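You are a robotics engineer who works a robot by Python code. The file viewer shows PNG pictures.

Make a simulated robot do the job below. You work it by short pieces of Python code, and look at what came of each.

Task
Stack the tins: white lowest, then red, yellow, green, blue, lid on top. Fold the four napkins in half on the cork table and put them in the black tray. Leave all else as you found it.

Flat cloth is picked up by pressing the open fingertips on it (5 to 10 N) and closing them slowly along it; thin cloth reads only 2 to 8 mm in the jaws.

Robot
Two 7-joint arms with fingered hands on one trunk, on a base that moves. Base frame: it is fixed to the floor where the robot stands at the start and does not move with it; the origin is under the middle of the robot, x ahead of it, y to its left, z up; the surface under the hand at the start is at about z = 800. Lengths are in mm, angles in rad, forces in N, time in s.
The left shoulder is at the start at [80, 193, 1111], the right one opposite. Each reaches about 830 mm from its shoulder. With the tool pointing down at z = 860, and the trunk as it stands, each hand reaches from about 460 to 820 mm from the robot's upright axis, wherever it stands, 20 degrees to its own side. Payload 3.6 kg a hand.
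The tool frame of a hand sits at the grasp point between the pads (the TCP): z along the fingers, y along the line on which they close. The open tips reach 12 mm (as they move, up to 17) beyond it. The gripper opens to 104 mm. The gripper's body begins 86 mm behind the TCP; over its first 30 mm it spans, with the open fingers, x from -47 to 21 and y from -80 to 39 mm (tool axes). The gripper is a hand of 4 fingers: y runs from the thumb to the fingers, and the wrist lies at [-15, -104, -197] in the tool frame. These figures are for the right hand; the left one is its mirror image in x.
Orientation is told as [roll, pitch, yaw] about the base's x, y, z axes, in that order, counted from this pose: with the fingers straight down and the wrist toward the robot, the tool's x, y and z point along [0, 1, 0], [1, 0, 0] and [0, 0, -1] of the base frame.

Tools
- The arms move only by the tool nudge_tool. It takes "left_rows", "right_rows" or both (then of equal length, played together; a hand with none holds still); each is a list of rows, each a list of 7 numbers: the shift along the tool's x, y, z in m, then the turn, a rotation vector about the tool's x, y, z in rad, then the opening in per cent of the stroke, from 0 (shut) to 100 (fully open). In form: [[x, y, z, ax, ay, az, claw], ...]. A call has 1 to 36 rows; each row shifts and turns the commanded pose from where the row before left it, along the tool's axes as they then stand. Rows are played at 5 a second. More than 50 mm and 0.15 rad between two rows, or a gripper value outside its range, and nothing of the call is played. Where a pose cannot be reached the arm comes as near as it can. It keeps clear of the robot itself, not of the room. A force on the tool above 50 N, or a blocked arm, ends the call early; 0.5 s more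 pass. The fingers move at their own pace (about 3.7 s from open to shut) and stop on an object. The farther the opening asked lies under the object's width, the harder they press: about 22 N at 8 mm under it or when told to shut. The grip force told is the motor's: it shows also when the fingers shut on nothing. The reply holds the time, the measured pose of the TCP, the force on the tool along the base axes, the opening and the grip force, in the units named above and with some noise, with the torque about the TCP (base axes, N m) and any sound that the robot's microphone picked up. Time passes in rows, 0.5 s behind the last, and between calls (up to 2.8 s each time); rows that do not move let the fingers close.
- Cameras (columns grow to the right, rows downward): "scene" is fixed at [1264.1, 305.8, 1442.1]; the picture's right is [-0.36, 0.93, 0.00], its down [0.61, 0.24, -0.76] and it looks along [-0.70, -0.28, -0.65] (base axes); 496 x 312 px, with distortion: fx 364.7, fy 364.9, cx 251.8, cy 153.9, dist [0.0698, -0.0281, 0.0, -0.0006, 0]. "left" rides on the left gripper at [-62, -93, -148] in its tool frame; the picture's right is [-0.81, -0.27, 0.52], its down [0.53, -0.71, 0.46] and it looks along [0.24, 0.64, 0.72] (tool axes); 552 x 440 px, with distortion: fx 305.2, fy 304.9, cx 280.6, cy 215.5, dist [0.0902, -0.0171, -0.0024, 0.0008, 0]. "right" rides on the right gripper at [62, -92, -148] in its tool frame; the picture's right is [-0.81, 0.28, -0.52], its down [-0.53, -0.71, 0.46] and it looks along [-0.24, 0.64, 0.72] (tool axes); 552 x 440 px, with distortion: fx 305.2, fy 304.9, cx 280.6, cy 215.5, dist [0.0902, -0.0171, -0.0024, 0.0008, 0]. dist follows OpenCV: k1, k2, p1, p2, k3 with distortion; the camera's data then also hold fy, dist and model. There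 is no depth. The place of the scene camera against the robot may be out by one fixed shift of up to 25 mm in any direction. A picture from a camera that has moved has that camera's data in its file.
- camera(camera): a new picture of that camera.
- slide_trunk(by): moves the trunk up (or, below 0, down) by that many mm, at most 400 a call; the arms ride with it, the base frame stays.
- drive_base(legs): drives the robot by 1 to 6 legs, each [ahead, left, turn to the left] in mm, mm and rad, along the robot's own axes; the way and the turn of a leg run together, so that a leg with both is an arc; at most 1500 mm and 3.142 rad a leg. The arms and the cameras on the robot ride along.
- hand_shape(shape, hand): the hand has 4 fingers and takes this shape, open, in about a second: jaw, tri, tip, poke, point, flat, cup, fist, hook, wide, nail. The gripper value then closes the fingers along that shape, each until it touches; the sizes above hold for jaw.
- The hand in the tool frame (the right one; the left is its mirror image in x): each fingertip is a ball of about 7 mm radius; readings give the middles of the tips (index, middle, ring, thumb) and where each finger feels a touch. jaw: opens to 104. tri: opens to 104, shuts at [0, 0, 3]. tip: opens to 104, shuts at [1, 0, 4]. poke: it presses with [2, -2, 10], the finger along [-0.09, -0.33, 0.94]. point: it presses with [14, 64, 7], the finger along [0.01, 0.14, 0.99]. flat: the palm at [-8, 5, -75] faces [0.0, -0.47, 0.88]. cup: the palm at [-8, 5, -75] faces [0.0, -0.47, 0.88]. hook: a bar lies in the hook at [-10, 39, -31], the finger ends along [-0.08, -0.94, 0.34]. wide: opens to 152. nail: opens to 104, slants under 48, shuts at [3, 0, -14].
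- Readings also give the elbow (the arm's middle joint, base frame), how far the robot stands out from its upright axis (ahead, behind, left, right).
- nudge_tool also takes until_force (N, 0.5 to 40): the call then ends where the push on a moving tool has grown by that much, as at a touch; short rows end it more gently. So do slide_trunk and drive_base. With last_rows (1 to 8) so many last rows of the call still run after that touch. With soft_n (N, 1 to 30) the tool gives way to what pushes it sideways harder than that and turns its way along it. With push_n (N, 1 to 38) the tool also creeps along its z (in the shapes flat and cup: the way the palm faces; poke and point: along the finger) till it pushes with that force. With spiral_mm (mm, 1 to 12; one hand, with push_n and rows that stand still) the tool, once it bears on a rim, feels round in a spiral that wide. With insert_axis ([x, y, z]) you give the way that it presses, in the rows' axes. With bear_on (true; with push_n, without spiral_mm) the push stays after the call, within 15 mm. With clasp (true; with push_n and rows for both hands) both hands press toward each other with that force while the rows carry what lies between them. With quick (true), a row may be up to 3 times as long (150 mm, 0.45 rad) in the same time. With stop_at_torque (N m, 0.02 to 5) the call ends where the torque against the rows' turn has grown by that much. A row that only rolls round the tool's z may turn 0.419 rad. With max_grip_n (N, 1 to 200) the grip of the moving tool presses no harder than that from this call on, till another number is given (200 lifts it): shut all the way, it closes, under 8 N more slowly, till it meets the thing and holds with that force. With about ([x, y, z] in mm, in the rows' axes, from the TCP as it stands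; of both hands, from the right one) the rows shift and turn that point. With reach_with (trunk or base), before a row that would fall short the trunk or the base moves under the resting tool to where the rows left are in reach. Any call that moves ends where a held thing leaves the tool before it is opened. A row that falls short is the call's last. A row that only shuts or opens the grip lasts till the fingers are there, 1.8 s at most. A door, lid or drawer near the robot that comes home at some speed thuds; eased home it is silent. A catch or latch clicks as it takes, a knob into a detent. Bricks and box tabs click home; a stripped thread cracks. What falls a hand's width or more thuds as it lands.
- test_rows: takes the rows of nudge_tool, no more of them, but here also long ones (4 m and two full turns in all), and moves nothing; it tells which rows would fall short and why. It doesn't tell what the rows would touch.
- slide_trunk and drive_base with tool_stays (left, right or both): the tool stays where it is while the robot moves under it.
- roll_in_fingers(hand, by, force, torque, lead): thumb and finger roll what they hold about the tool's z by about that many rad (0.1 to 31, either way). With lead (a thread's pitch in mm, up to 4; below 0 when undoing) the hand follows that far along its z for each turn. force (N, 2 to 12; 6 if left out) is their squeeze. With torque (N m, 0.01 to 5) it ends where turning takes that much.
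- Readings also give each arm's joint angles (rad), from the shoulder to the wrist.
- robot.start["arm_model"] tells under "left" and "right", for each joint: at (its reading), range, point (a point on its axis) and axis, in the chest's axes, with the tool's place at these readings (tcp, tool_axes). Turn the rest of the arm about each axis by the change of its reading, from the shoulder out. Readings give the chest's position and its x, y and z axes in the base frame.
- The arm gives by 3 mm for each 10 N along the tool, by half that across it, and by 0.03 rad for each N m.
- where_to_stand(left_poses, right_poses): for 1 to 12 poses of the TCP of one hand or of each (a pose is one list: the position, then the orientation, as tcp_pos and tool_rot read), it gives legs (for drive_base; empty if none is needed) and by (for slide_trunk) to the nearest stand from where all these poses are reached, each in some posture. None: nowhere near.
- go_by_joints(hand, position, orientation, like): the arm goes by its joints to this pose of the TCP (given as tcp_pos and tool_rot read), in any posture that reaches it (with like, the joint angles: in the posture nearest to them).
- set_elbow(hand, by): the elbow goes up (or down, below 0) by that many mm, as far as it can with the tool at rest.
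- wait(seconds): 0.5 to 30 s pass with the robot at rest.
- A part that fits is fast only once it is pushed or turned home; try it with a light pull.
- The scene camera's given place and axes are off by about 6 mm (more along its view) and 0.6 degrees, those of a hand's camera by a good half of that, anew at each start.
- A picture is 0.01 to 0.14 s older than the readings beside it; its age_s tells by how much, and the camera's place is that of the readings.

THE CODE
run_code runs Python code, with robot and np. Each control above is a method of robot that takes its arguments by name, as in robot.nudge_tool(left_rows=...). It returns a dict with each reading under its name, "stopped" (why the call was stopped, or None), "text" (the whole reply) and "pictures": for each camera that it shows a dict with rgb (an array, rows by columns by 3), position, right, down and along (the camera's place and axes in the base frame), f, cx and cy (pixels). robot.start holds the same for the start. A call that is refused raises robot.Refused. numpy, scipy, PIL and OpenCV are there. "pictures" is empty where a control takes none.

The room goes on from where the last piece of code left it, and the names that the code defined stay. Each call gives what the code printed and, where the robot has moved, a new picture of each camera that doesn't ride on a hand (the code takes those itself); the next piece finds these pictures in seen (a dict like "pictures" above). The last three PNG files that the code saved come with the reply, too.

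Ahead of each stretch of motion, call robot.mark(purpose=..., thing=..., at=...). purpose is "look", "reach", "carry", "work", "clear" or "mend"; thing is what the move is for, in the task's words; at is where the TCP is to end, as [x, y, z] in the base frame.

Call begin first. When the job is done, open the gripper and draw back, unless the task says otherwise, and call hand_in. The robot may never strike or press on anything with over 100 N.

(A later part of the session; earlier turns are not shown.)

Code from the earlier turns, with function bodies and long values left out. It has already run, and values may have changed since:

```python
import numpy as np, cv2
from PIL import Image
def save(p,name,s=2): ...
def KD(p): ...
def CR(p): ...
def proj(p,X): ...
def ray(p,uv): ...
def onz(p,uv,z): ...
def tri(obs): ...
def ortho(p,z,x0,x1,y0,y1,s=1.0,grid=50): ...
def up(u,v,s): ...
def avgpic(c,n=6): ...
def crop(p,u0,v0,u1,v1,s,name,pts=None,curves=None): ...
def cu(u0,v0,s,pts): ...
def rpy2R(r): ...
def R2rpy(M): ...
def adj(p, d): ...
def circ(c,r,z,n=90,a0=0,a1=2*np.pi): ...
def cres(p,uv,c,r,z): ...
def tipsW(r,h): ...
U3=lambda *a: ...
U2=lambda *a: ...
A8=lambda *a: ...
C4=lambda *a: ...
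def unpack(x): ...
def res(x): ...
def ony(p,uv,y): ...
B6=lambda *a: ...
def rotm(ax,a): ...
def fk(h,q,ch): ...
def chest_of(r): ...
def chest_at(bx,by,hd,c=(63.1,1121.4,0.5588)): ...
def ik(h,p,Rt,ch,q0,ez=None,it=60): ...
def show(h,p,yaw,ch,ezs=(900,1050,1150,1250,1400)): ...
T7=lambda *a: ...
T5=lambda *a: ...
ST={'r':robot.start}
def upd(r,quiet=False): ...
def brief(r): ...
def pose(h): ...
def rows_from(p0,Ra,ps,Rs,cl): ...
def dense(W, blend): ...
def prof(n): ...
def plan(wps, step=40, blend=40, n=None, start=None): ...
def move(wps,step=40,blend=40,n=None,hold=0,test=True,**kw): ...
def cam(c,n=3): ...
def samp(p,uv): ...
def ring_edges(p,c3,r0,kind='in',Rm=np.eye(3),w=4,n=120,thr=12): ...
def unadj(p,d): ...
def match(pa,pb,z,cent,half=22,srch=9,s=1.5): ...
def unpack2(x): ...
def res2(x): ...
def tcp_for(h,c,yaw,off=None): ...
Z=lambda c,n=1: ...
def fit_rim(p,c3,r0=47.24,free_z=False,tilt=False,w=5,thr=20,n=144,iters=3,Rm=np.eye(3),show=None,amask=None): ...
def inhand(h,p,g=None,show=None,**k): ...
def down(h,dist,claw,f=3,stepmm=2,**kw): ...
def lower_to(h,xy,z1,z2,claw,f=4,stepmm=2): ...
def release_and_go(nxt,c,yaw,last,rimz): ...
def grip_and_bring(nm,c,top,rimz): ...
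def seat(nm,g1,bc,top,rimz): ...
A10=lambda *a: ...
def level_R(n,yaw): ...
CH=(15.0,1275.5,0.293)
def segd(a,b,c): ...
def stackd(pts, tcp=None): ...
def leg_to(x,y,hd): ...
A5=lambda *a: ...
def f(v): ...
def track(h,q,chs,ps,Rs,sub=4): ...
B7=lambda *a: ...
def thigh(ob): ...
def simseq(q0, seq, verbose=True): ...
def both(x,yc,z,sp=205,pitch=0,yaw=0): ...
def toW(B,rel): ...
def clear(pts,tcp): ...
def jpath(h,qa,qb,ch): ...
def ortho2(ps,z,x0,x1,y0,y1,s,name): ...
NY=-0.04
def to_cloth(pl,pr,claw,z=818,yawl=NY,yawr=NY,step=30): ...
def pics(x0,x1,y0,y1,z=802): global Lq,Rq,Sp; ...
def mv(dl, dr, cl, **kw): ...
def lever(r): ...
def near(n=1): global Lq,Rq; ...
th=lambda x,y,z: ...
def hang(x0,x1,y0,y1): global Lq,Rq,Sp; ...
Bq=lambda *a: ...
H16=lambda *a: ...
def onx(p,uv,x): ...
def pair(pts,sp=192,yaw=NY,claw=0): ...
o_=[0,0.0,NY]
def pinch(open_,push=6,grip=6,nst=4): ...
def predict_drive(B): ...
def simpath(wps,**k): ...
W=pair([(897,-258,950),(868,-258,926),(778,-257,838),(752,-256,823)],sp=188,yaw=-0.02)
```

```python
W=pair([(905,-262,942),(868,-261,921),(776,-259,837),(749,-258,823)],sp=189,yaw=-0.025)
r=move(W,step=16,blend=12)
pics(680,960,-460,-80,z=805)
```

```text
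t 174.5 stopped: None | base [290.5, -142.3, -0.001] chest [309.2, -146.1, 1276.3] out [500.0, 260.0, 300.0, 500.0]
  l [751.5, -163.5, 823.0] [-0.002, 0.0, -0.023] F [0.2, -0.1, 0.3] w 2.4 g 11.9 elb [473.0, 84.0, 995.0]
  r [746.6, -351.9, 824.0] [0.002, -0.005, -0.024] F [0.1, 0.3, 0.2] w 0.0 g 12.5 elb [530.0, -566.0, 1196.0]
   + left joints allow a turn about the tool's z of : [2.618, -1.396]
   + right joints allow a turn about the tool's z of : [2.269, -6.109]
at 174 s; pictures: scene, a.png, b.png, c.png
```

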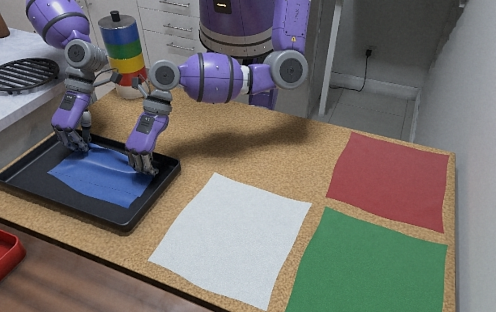

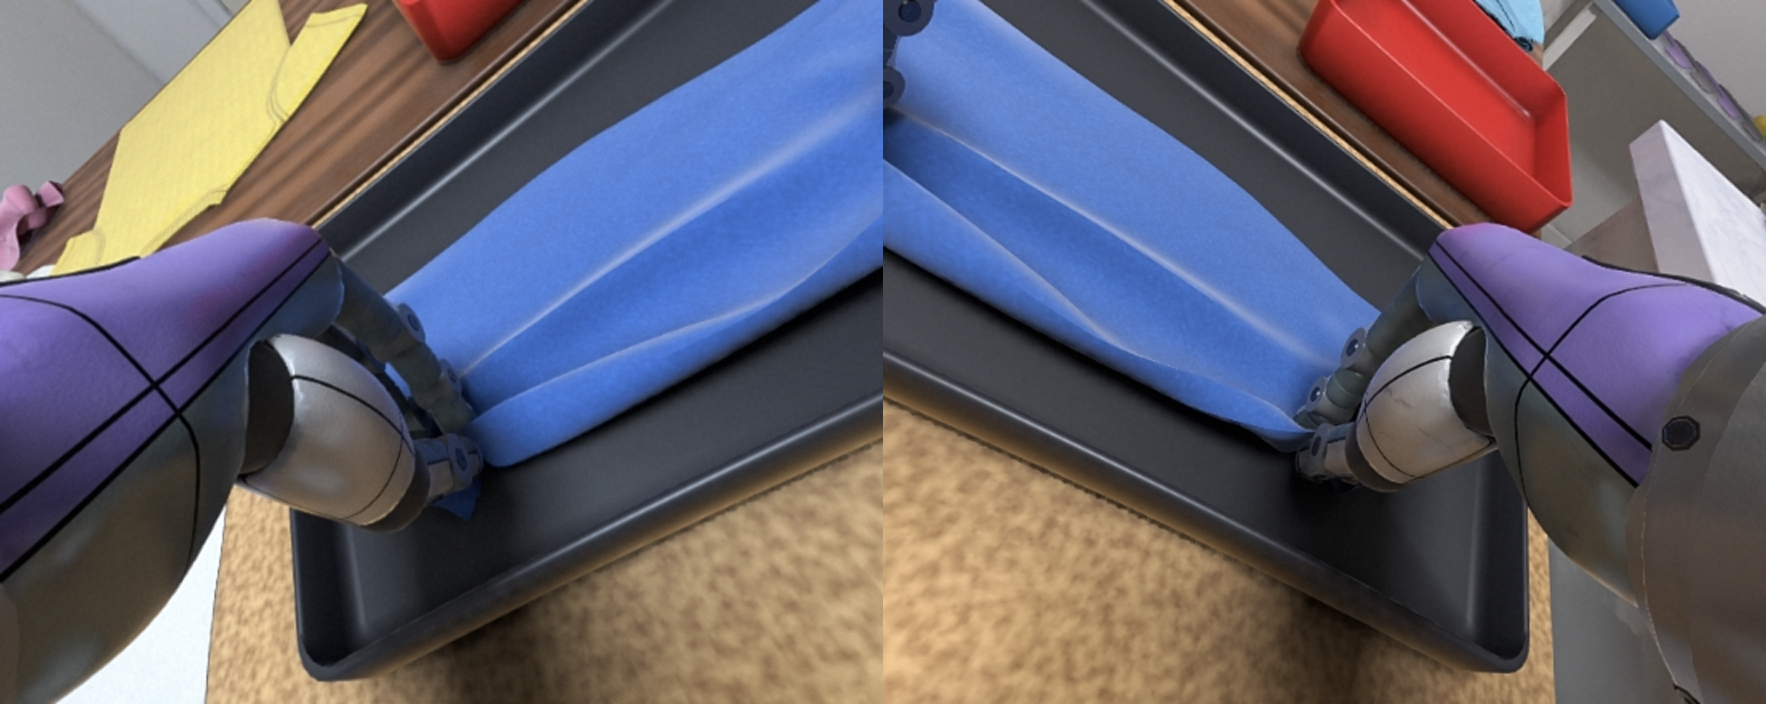

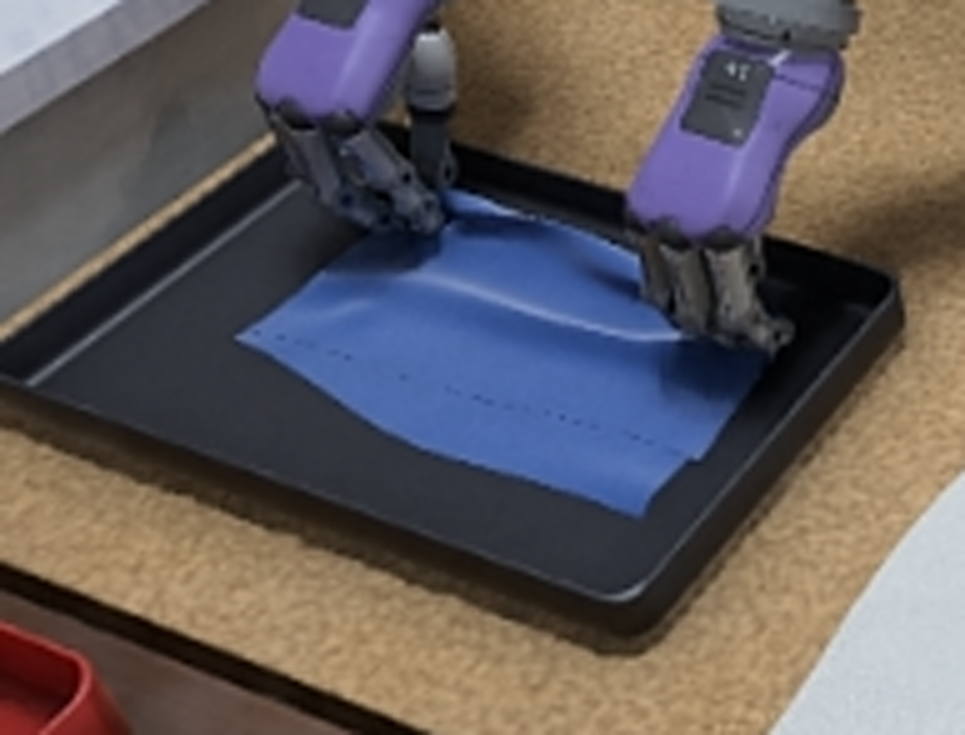

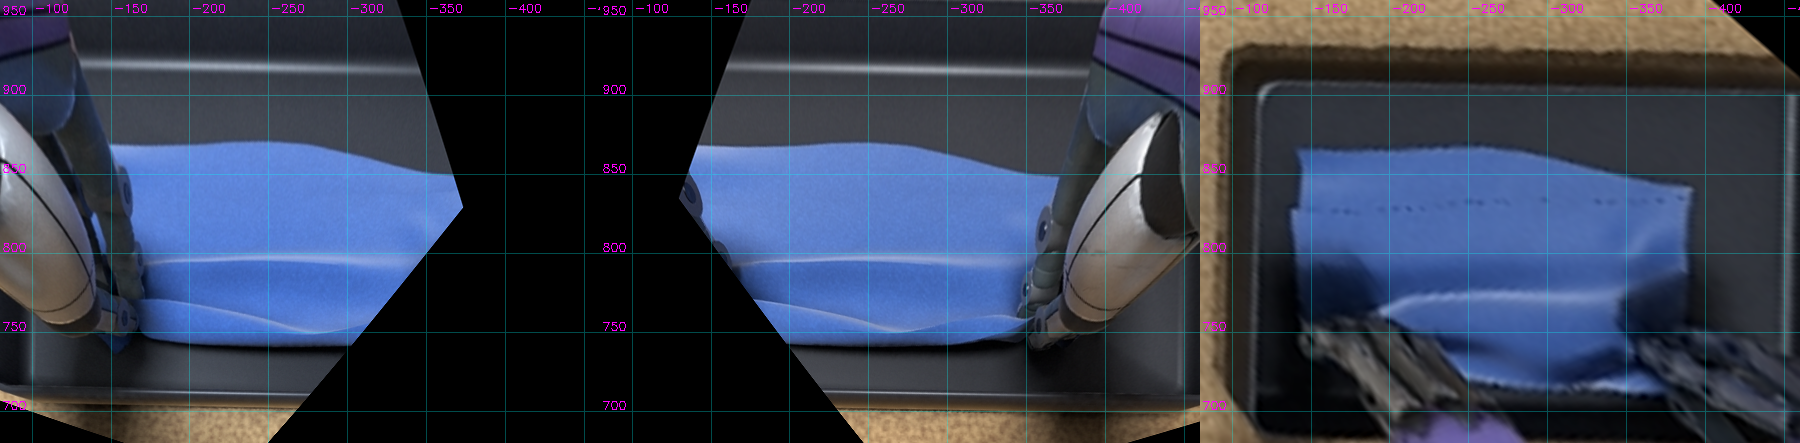

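```python
robot.mark(purpose='clear',thing='blue napkin',at=[760,-163,880])
r=upd(robot.nudge_tool(left_rows=Z(32,1),right_rows=Z(32,1)),True)
r=move(pair([(749,-258,850),(765,-255,885)],sp=192,yaw=-0.025,claw=32),step=22,blend=10)
pics(680,960,-460,-80,z=805)
```

```text
t 177.0 stopped: None | base [290.5, -142.3, -0.001] chest [309.2, -146.1, 1276.4] out [540.0, 260.0, 300.0, 500.0]
  l [766.9, -158.9, 885.0] [-0.002, 0.002, -0.023] F [0.0, 0.0, -0.2] w 34.6 g 0.0 elb [498.0, 85.0, 1009.0]
  r [762.2, -351.1, 884.5] [-0.002, 0.005, -0.024] F [0.1, -0.1, 0.4] w 33.2 g 0.0 elb [530.0, -575.0, 1233.0]
   + left joints allow a turn about the tool's z of : [2.793, -1.222]
   + right joints allow a turn about the tool's z of : [2.094, -0.698]
at 177 s; pictures: scene, a.png, b.png, c.png
```

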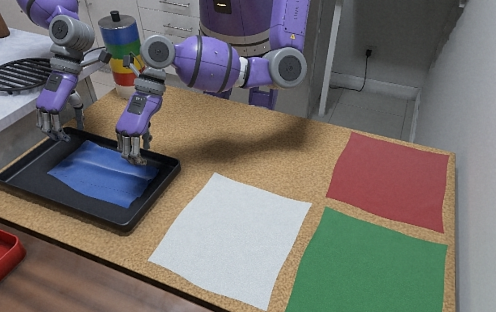

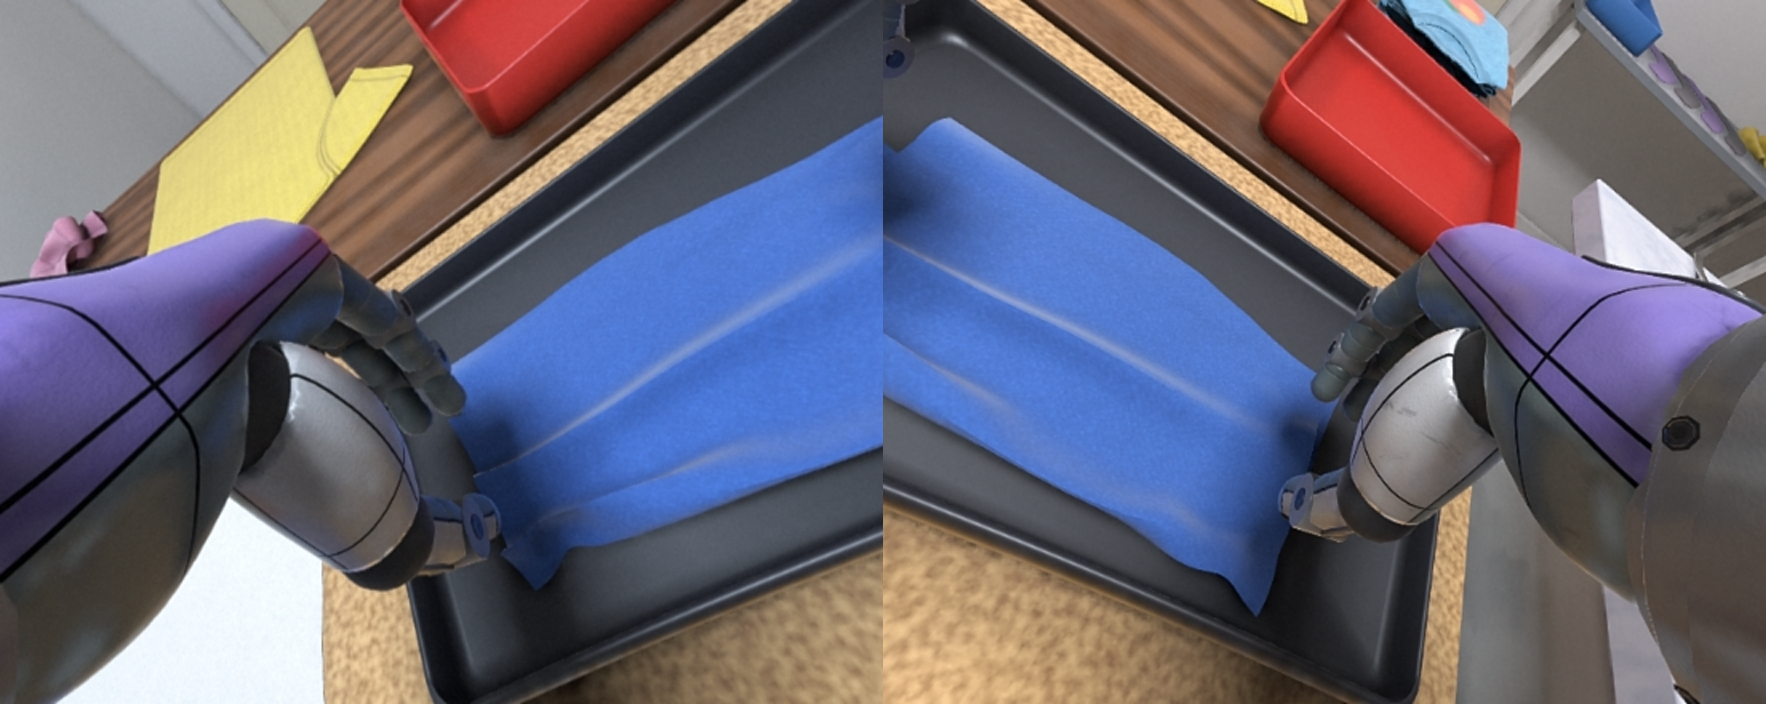

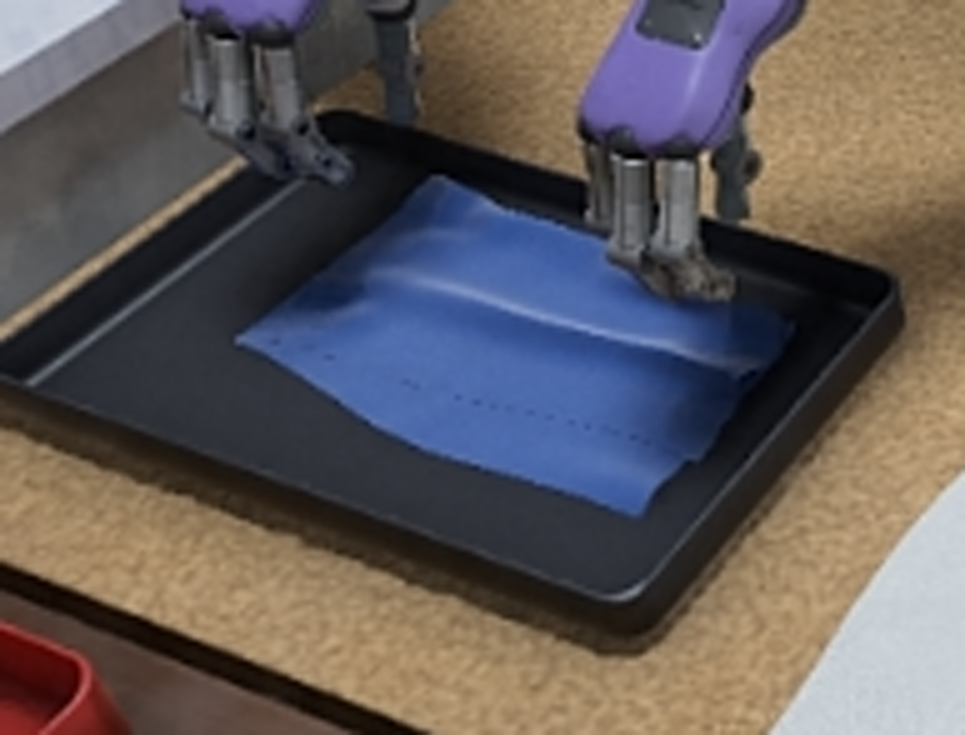

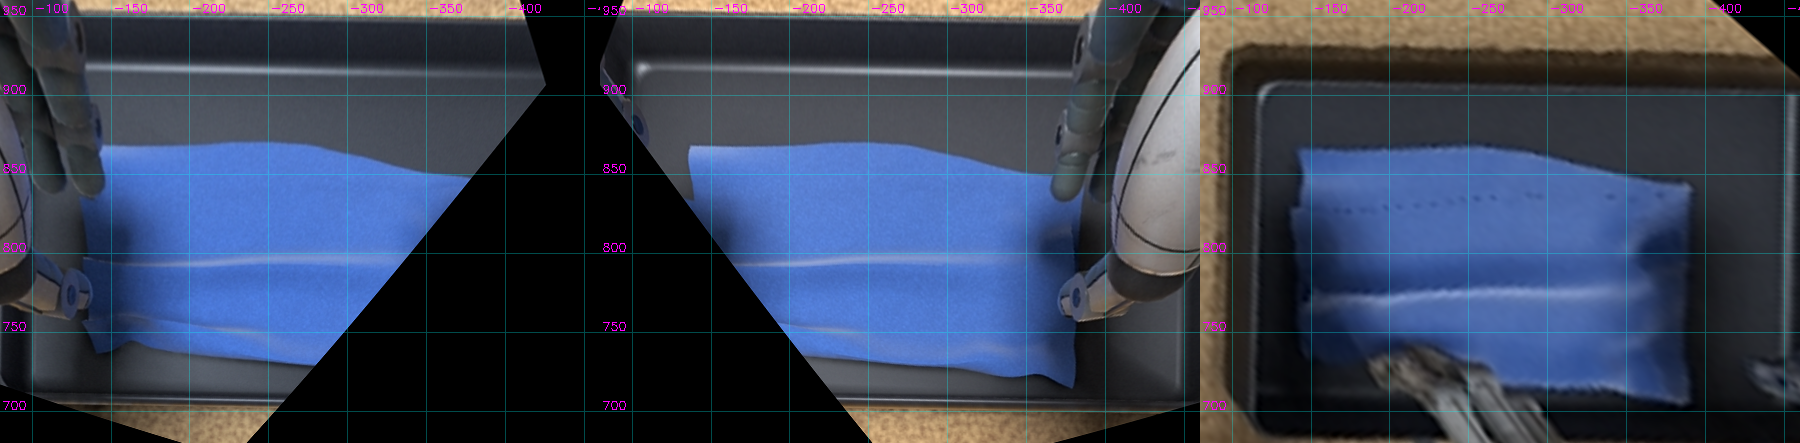

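```python
robot.mark(purpose='mend',thing='blue napkin',at=[826,-180,818])
o_=[0,0.12,-0.025]
r=move({'left':[([796,-180,860],o_,32),([796,-180,826],o_,32)]},step=18,blend=12)
r=down('left',14,32,1.2,stepmm=1.5)
near(); Image.open('a.png').save('d.png')
p,Rr=pose('left'); v=Rr.T@np.array([0.003,0,0])
r=upd(robot.nudge_tool(left_rows=[[*map(float,v),0,0,0,32]]*6,push_n=1.2))
pics(680,960,-460,-80,z=805)
```

```text
t 178.9 stopped: None | base [290.5, -142.3, -0.001] chest [309.1, -146.1, 1276.5] out [570.0, 260.0, 260.0, 500.0]
  l [796.7, -179.8, 826.0] [0.005, 0.115, -0.03] F [0.0, 0.5, 0.1] w 34.6 g 0.0 elb [516.0, 45.0, 1019.0]
  r [762.4, -351.1, 884.5] [-0.002, 0.005, -0.024] F [0.0, 0.1, 0.1] w 33.2 g 0.0 elb [530.0, -575.0, 1233.0]
   + left joints allow a turn about the tool's z of : [1.745, -1.222]
t 180.7 stopped: stopped in row 7 (left hand): the force on the tool changed by as much as was asked; the commanded pose now lies on the row's line, as far along as the tool got | base [290.5, -142.3, -0.001] chest [309.0, -146.1, 1276.4] out [570.0, 260.0, 260.0, 500.0]
  l [797.0, -179.9, 820.4] [0.003, 0.113, -0.03] F [-0.1, 0.4, 1.1] w 35.3 g 0.0 elb [515.0, 44.0, 1018.0]
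  r [762.3, -351.1, 884.4] [-0.002, 0.005, -0.024] F [0.3, 0.0, 0.1] w 33.2 g 0.1 elb [530.0, -575.0, 1233.0]
   + left joints allow a turn about the tool's z of : [1.745, -1.222]
   + stopped in row 7 (left hand) : the force on the tool changed by as much as was asked; the commanded pose now lies on the row's line, as far along as the tool got
t 182.3 stopped: None | base [290.5, -142.3, -0.001] chest [309.0, -146.1, 1276.5] out [590.0, 260.0, 260.0, 500.0]
  l [814.8, -179.6, 820.3] [0.004, 0.113, -0.031] F [-0.3, 0.7, 2.3] w 35.3 g 0.0 elb [525.0, 37.0, 1026.0]
  r [762.3, -351.1, 884.5] [-0.002, 0.005, -0.024] F [0.1, -0.2, 0.2] w 33.2 g 0.0 elb [530.0, -575.0, 1233.0]
   + left joints allow a turn about the tool's z of : [1.571, -1.047]
at 182 s; pictures: scene, a.png, b.png, c.png
```

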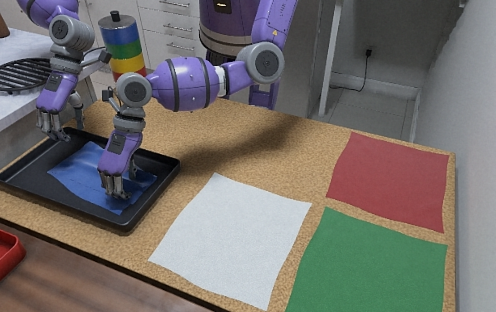

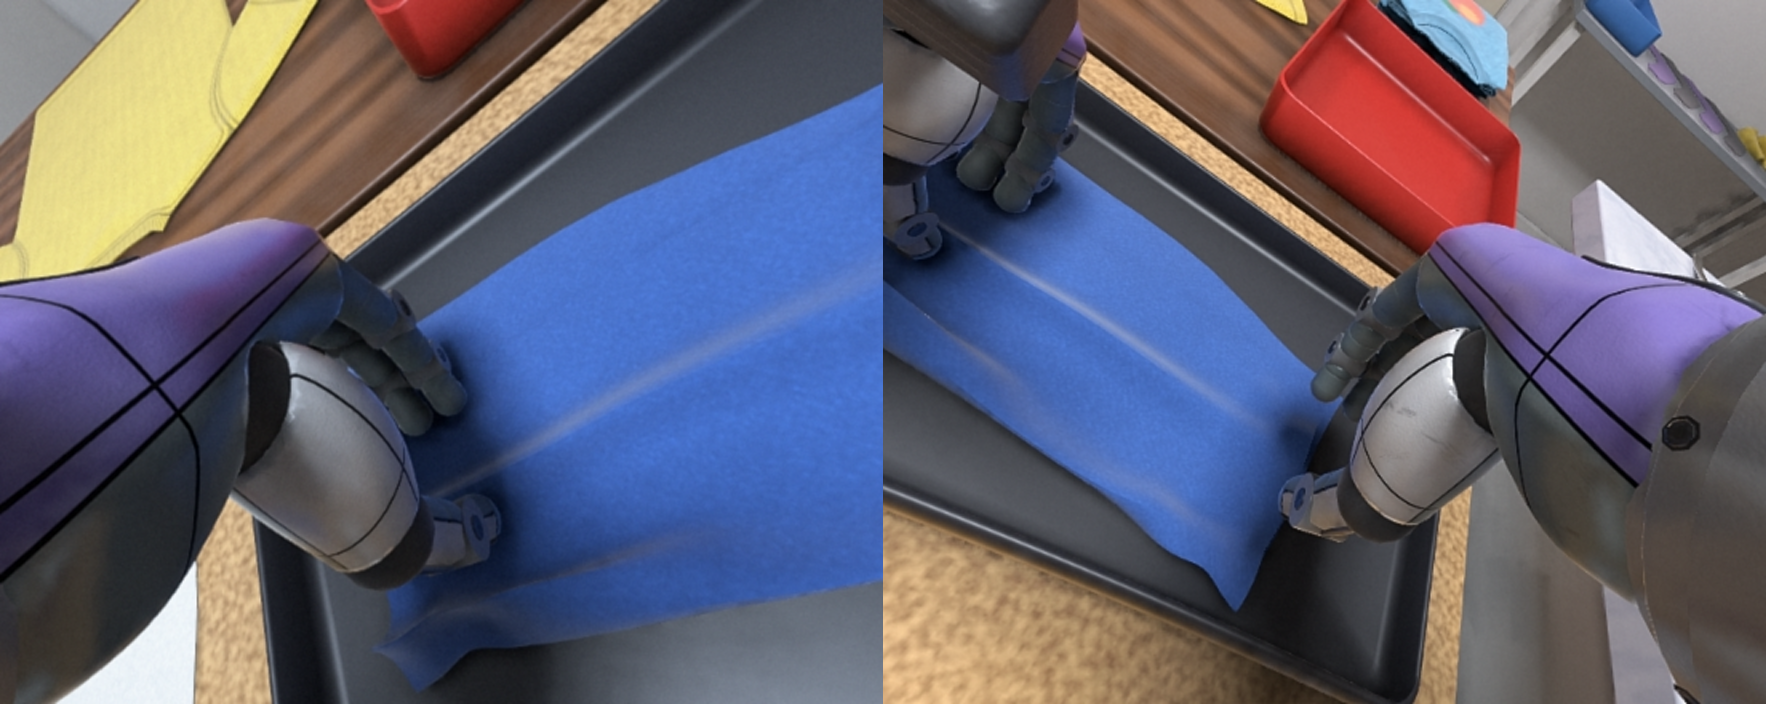

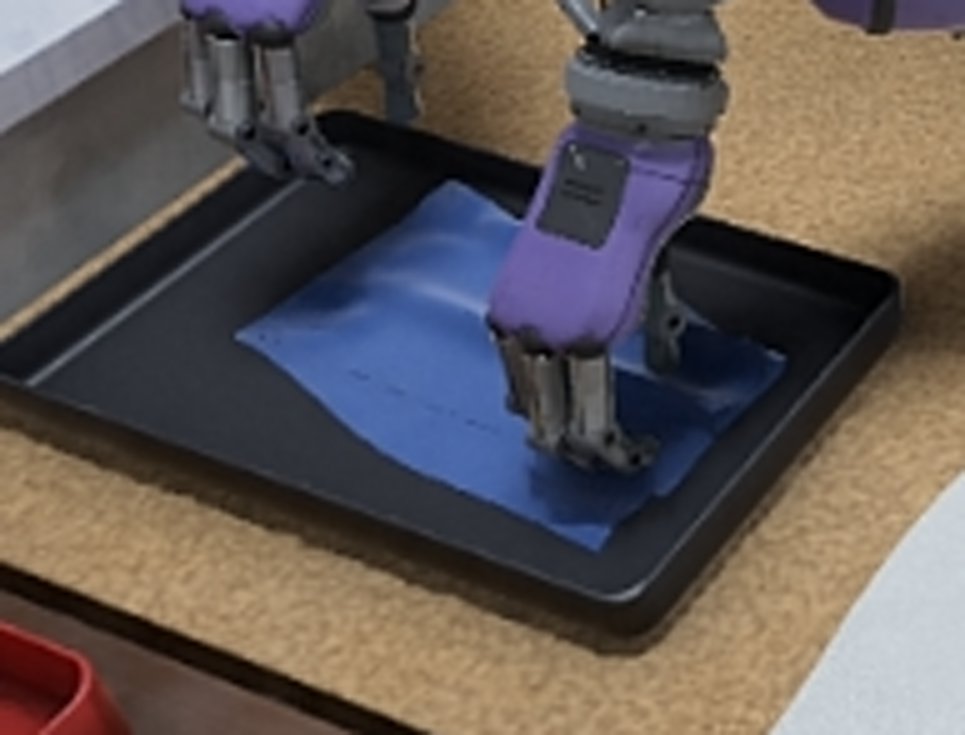

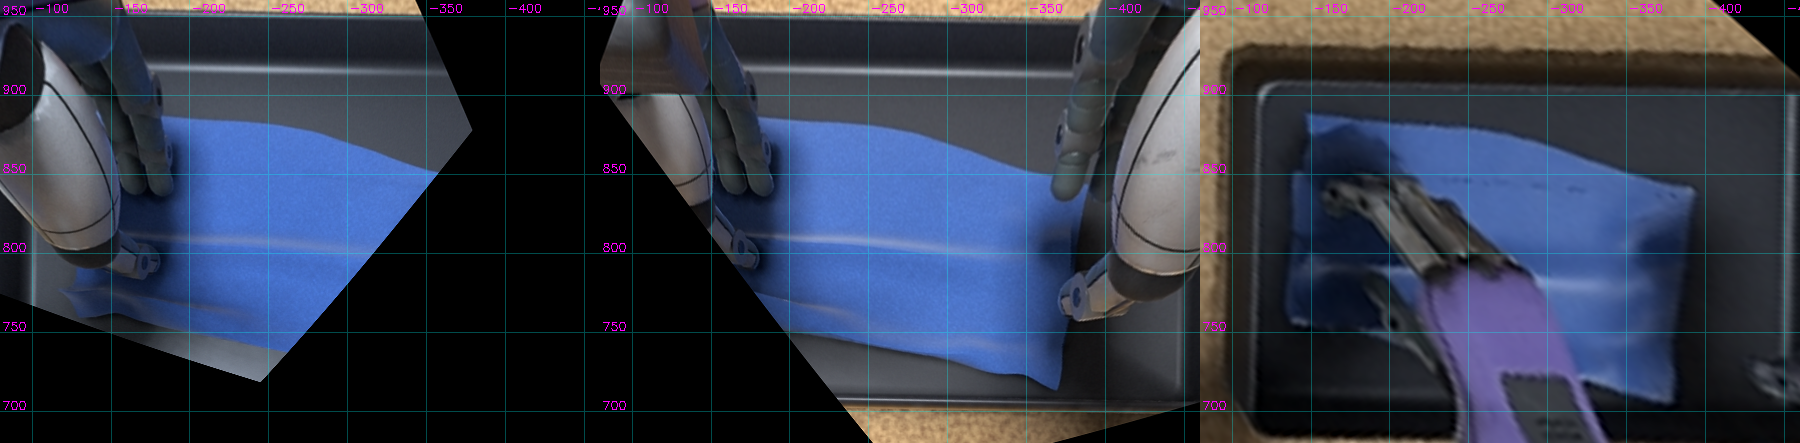

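```python
robot.mark(purpose='mend',thing='blue napkin',at=[815,-172,818])
o_=[0,0.0,-0.1]
r=move({'left':[([812,-178,838],[0,0.08,-0.05],62),([801,-170,838],o_,62),([801,-170,824],o_,62)]},n=8,blend=8)
r=upd(robot.nudge_tool(left_rows=Z(62,4),push_n=5)); print(lever(r),r['left_fingertips'])
Rq=cam('right',1); crop(Rq,0,0,260,260,4,'d.png')
rows=[[0,0.0026,0,0,0,0,62+5*(i+1)] for i in range(5)]
r=upd(robot.nudge_tool(left_rows=rows,push_n=5)); print(lever(r),r['left_fingertips'])
pics(680,960,-460,-80,z=805)
```

```text
t 184.2 stopped: None | base [290.5, -142.3, -0.001] chest [309.1, -146.1, 1276.4] out [580.0, 260.0, 290.0, 500.0]
  l [800.4, -170.4, 824.1] [-0.002, 0.005, -0.096] F [0.0, 0.1, 0.1] w 64.0 g 0.1 elb [502.0, 66.0, 1010.0]
  r [762.4, -351.2, 884.5] [-0.002, 0.005, -0.024] F [0.1, -0.1, 0.3] w 33.2 g 0.1 elb [530.0, -575.0, 1233.0]
   + left joints allow a turn about the tool's z of : [1.92, -1.222]
t 185.3 stopped: None | base [290.4, -142.3, -0.001] chest [308.7, -146.0, 1276.6] out [580.0, 260.0, 280.0, 500.0]
  l [801.4, -170.7, 817.5] [-0.003, 0.002, -0.096] F [-0.4, 0.9, 3.9] w 63.7 g 0.1 elb [500.0, 65.0, 1009.0]
  r [762.2, -351.1, 884.7] [-0.002, 0.005, -0.024] F [-0.2, -0.2, 0.1] w 33.2 g 0.0 elb [530.0, -575.0, 1233.0]
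   + left_mean force : [0.05, 0.22, 0.72]
   + right_mean force : [-0.05, -0.04, 0.26]
   + left joints allow a turn about the tool's z of : [1.745, -1.222]
{'left': (np.float64(3.9), -35), 'right': (np.float64(0.1), -25)} [[-5.4, 38.5, 4.4], [10.6, 37.9, 3.0], [27.1, 40.4, -0.3], [0.4, -39.6, 3.3]]
t 186.8 stopped: None | base [290.5, -142.3, -0.001] chest [308.8, -146.1, 1276.4] out [600.0, 260.0, 280.0, 500.0]
  l [814.2, -172.4, 816.8] [-0.002, -0.003, -0.098] F [-0.5, 0.0, 3.1] w 92.0 g 0.1 elb [507.0, 59.0, 1013.0]
  r [762.2, -351.1, 884.5] [-0.002, 0.005, -0.024] F [0.0, 0.1, 0.3] w 33.2 g 0.0 elb [530.0, -575.0, 1233.0]
   + left joints allow a turn about the tool's z of : [1.745, -1.222]
{'left': (np.float64(3.1), -60), 'right': (np.float64(0.3), 40)} [[-5.9, 53.0, 3.7], [10.7, 57.1, 2.7], [27.2, 52.6, 0.4], [0.4, -53.1, 2.9]]
at 187 s; pictures: scene, a.png, b.png, c.png
```

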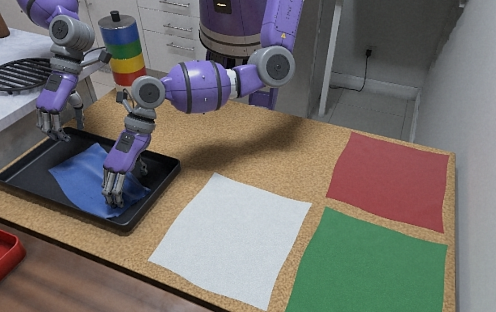

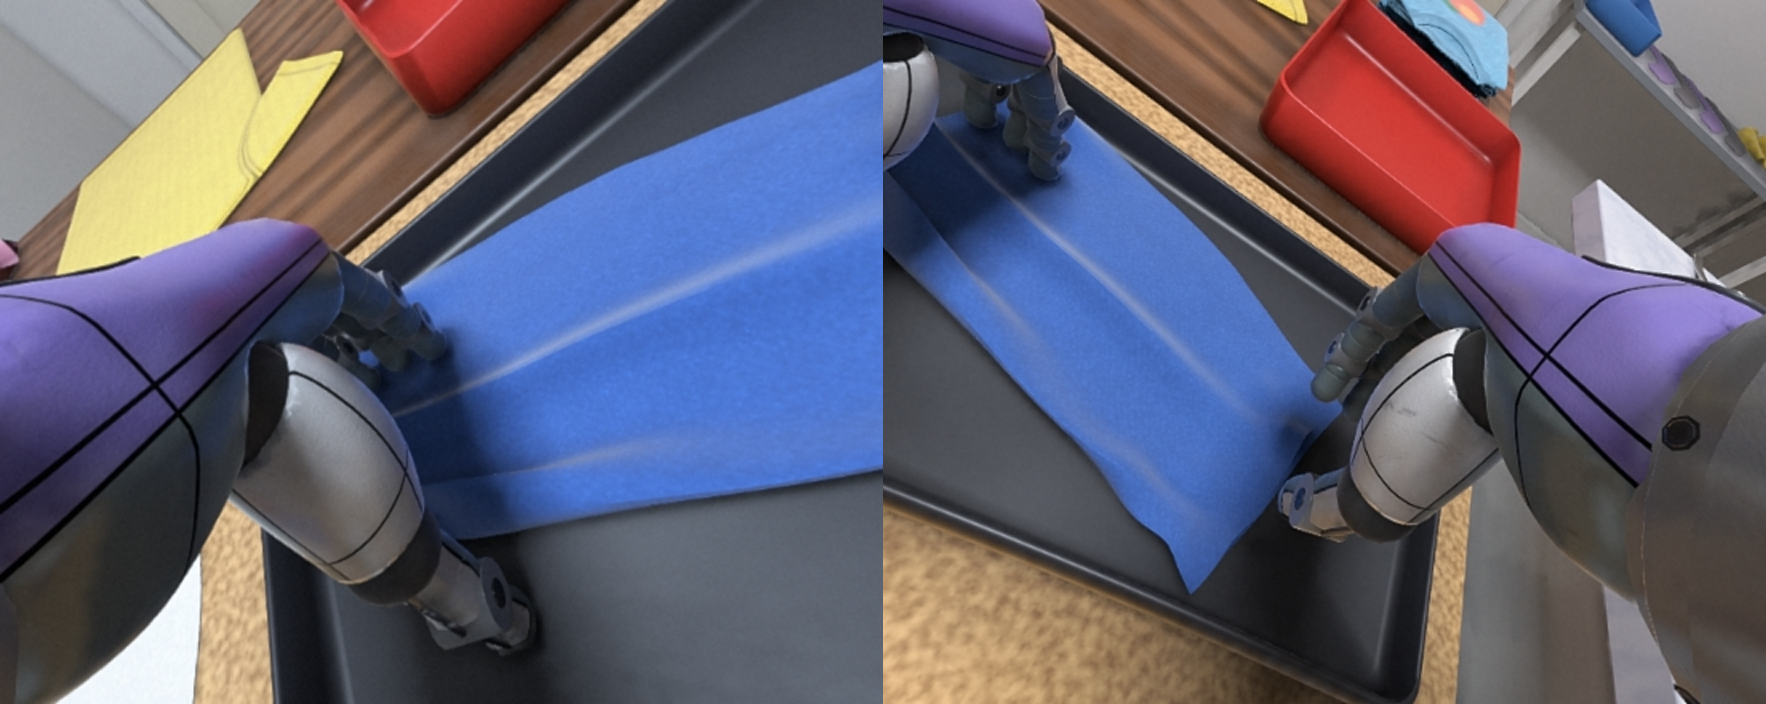

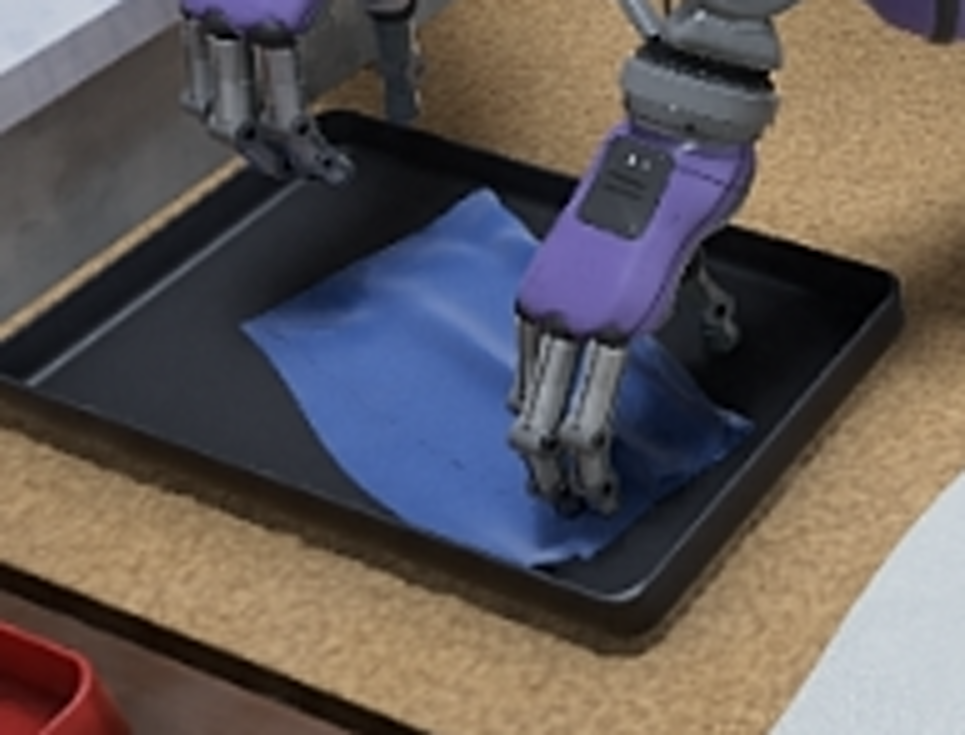

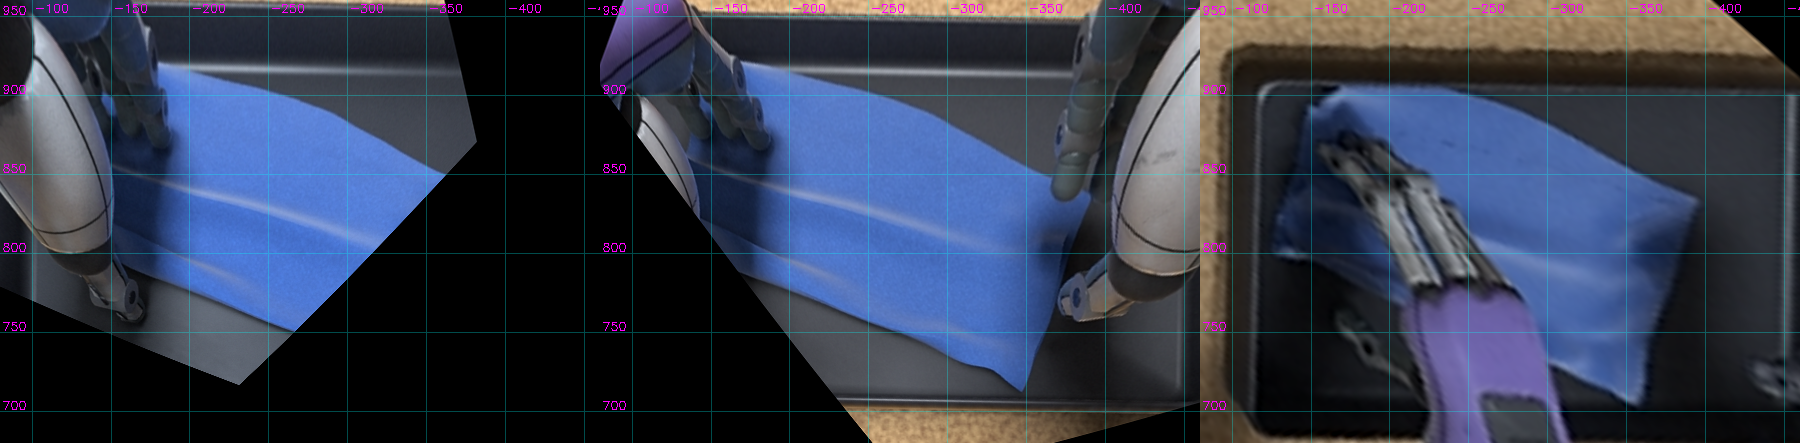

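```python
import inspect
pics(660,960,-490,-70,806)
print(ST['r']['text'])
```

```text
time_s: 186.8
left_tcp_pos: [814.2, -172.4, 816.8]
left_tool_rot: [-0.002, -0.003, -0.098]
left_ft_force: [-0.5, 0.0, 3.1]
left_torque: [0.02, -0.18, 0.01]
left_grip_width: 92.0
left_grasp_force: 0.1
left_shape: jaw
left_fingertips: [[-5.9, 53.0, 3.7], [10.7, 57.1, 2.7], [27.2, 52.6, 0.4], [0.4, -53.1, 2.9]]
left_joint angles: [0.834, 0.113, -0.89, 1.382, 0.033, -1.187, 0.81]
left_elbow: [507.0, 59.0, 1013.0]
right_tcp_pos: [762.2, -351.1, 884.5]
right_tool_rot: [-0.002, 0.005, -0.024]
right_ft_force: [0.0, 0.1, 0.3]
right_torque: [-0.02, 0.02, -0.01]
right_grip_width: 33.2
right_grasp_force: 0.0
right_shape: jaw
right_fingertips: [[6.5, 23.5, 4.1], [-10.6, 23.9, 3.5], [-27.7, 24.2, 0.4], [0.4, -24.4, 2.7]]
right_joint angles: [1.74, 0.93, -2.079, 1.965, 0.483, -0.925, 1.592]
right_elbow: [530.0, -575.0, 1233.0]
left joints allow a turn about the tool's z of: [1.745, -1.222]
trunk travel left (down, up): [-494.0, 42.0]
robot x, y, heading: [290.5, -142.3, -0.001]
stands out: [600.0, 260.0, 280.0, 500.0]
chest position: [308.8, -146.1, 1276.4]
chest axes: [[0.9593, -0.0037, -0.2823], [0.0038, 1.0, 0.0], [0.2823, -0.0011, 0.9593]]
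at 187 s; pictures: a.png, b.png, c.png
```

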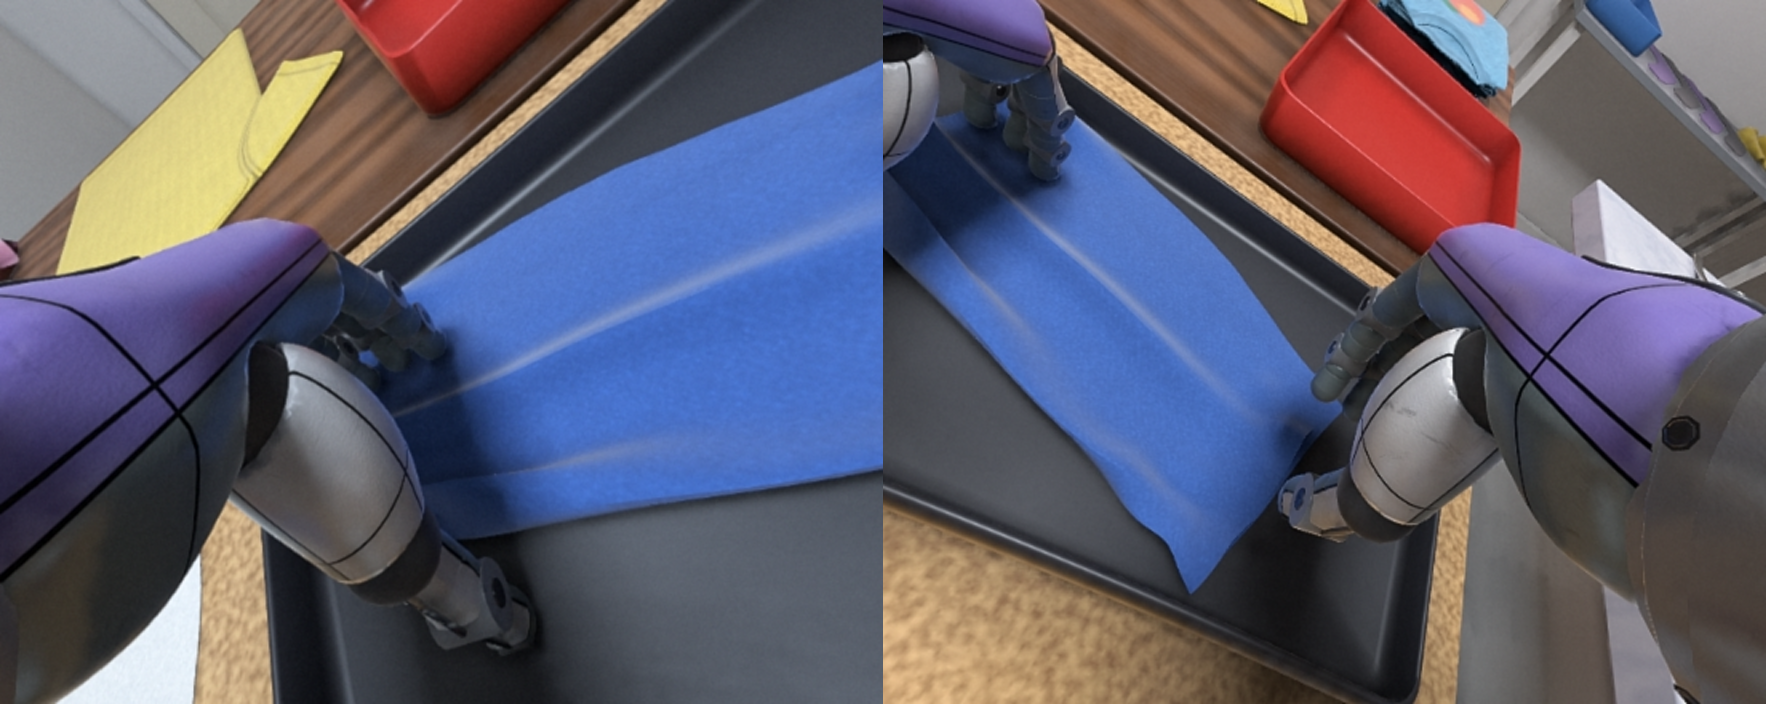

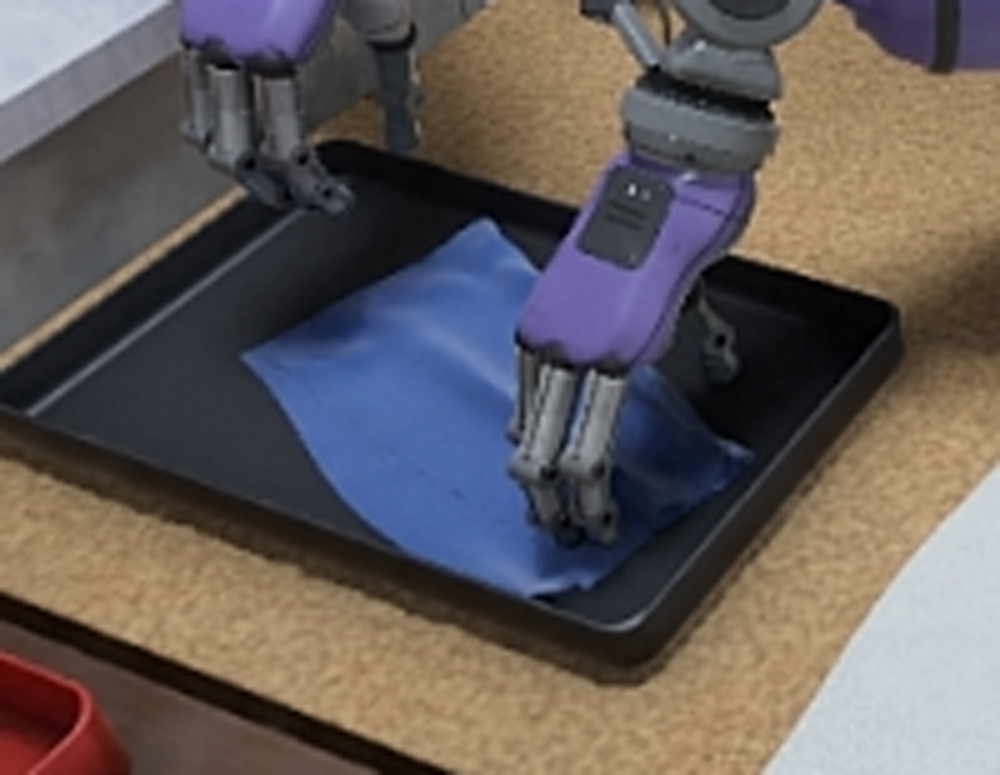

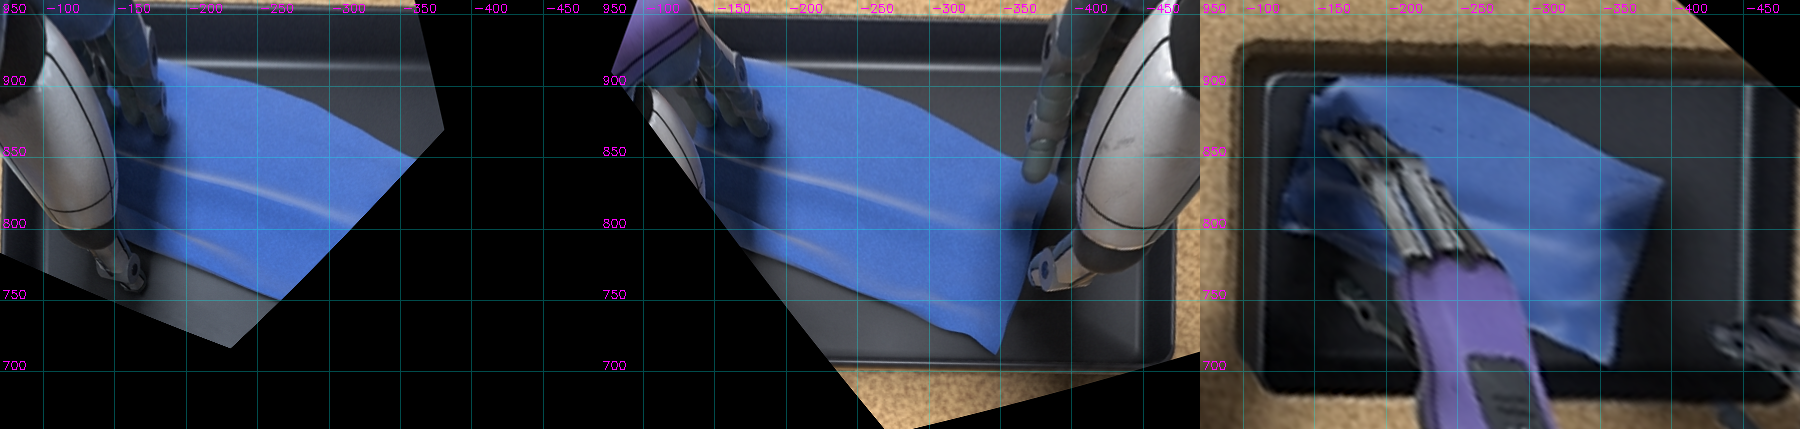

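```python
def tipy(cl): return 7.2+0.527*cl
def seq(h,items):
    # items: (anchor point in base, 'f'|'t'|'c', rpy, claw) -> rows that keep the finger / thumb contact at the anchor
    p,Rr=pose(h); P=[];Rs=[];C=[]
    for a,w,rp,cl in items:
        R=rpy2R(rp); loc=np.array([0,{'f':1,'t':-1,'c':0}[w]*tipy(cl),4.0])
        P.append(np.array(a,float)-R@loc); Rs.append(R); C.append(cl)
    rows=[]
    from scipy.spatial.transform import Rotation as Ro
    for Pi,Ri,c in zip(P,Rs,C):
        rows.append([*map(float,Rr.T@(Pi-p)/1000),*map(float,Ro.from_matrix(Rr.T@Ri).as_rotvec()),float(c)]); p,Rr=Pi,Ri
    return rows
p,Rr=pose('left'); A=p+Rr@np.array([0,tipy(87),4.0]); print(A)
yw=-0.098
it=[(A,'f',[0,pt,yw],cl) for pt,cl in [(0.07,87),(0.13,83),(0.16,78),(0.17,73),(0.17,68),(0.17,63),(0.17,58),(0.16,53),(0.11,53),(0.05,53),(0.0,53),(-0.035,53)]]
rows=seq('left',it); print(np.round(rows,4))
robot.mark(purpose='mend',thing='blue napkin',at=[832,-174,817])
r=upd(robot.nudge_tool(left_rows=rows)); print(lever(r),r['left_fingertips'])
pics(660,960,-490,-70,806)
```

```text
[ 867.005 -177.6    812.959]
[[-0.     0.    -0.004  0.073  0.002 -0.    87.   ]
 [ 0.     0.002 -0.003  0.06  -0.    -0.    83.   ]
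 [-0.     0.003 -0.001  0.03  -0.    -0.    78.   ]
 [ 0.     0.003 -0.001  0.01   0.     0.    73.   ]
 [-0.     0.003 -0.     0.     0.     0.    68.   ]
 [ 0.     0.003 -0.     0.     0.     0.    63.   ]
 [-0.     0.003 -0.     0.     0.     0.    58.   ]
 [ 0.     0.003  0.    -0.01  -0.    -0.    53.   ]
 [-0.    -0.     0.002 -0.05   0.     0.    53.   ]
 [ 0.    -0.     0.002 -0.06   0.     0.    53.   ]
 [-0.    -0.     0.002 -0.05   0.    -0.    53.   ]
 [-0.    -0.     0.001 -0.035  0.     0.    53.   ]]
t 189.7 stopped: None | base [290.4, -142.3, -0.001] chest [308.6, -146.1, 1276.5] out [600.0, 260.0, 270.0, 500.0]
  l [832.1, -174.2, 817.7] [0.002, -0.028, -0.098] F [0.6, 0.6, 7.3] w 37.1 g 0.9 elb [515.0, 51.0, 1019.0]
  r [762.1, -351.2, 884.7] [-0.002, 0.005, -0.024] F [0.2, -0.2, 0.1] w 33.2 g 0.0 elb [530.0, -575.0, 1233.0]
   + left joints allow a turn about the tool's z of : [1.571, -1.222]
{'left': (np.float64(7.3), 31), 'right': (np.float64(0.1), 85)} [[-4.8, 24.0, 3.9], [10.2, 28.5, 3.1], [27.8, 20.7, 0.1], [0.1, -23.0, 2.0]]
at 190 s; pictures: scene, a.png, b.png, c.png
```

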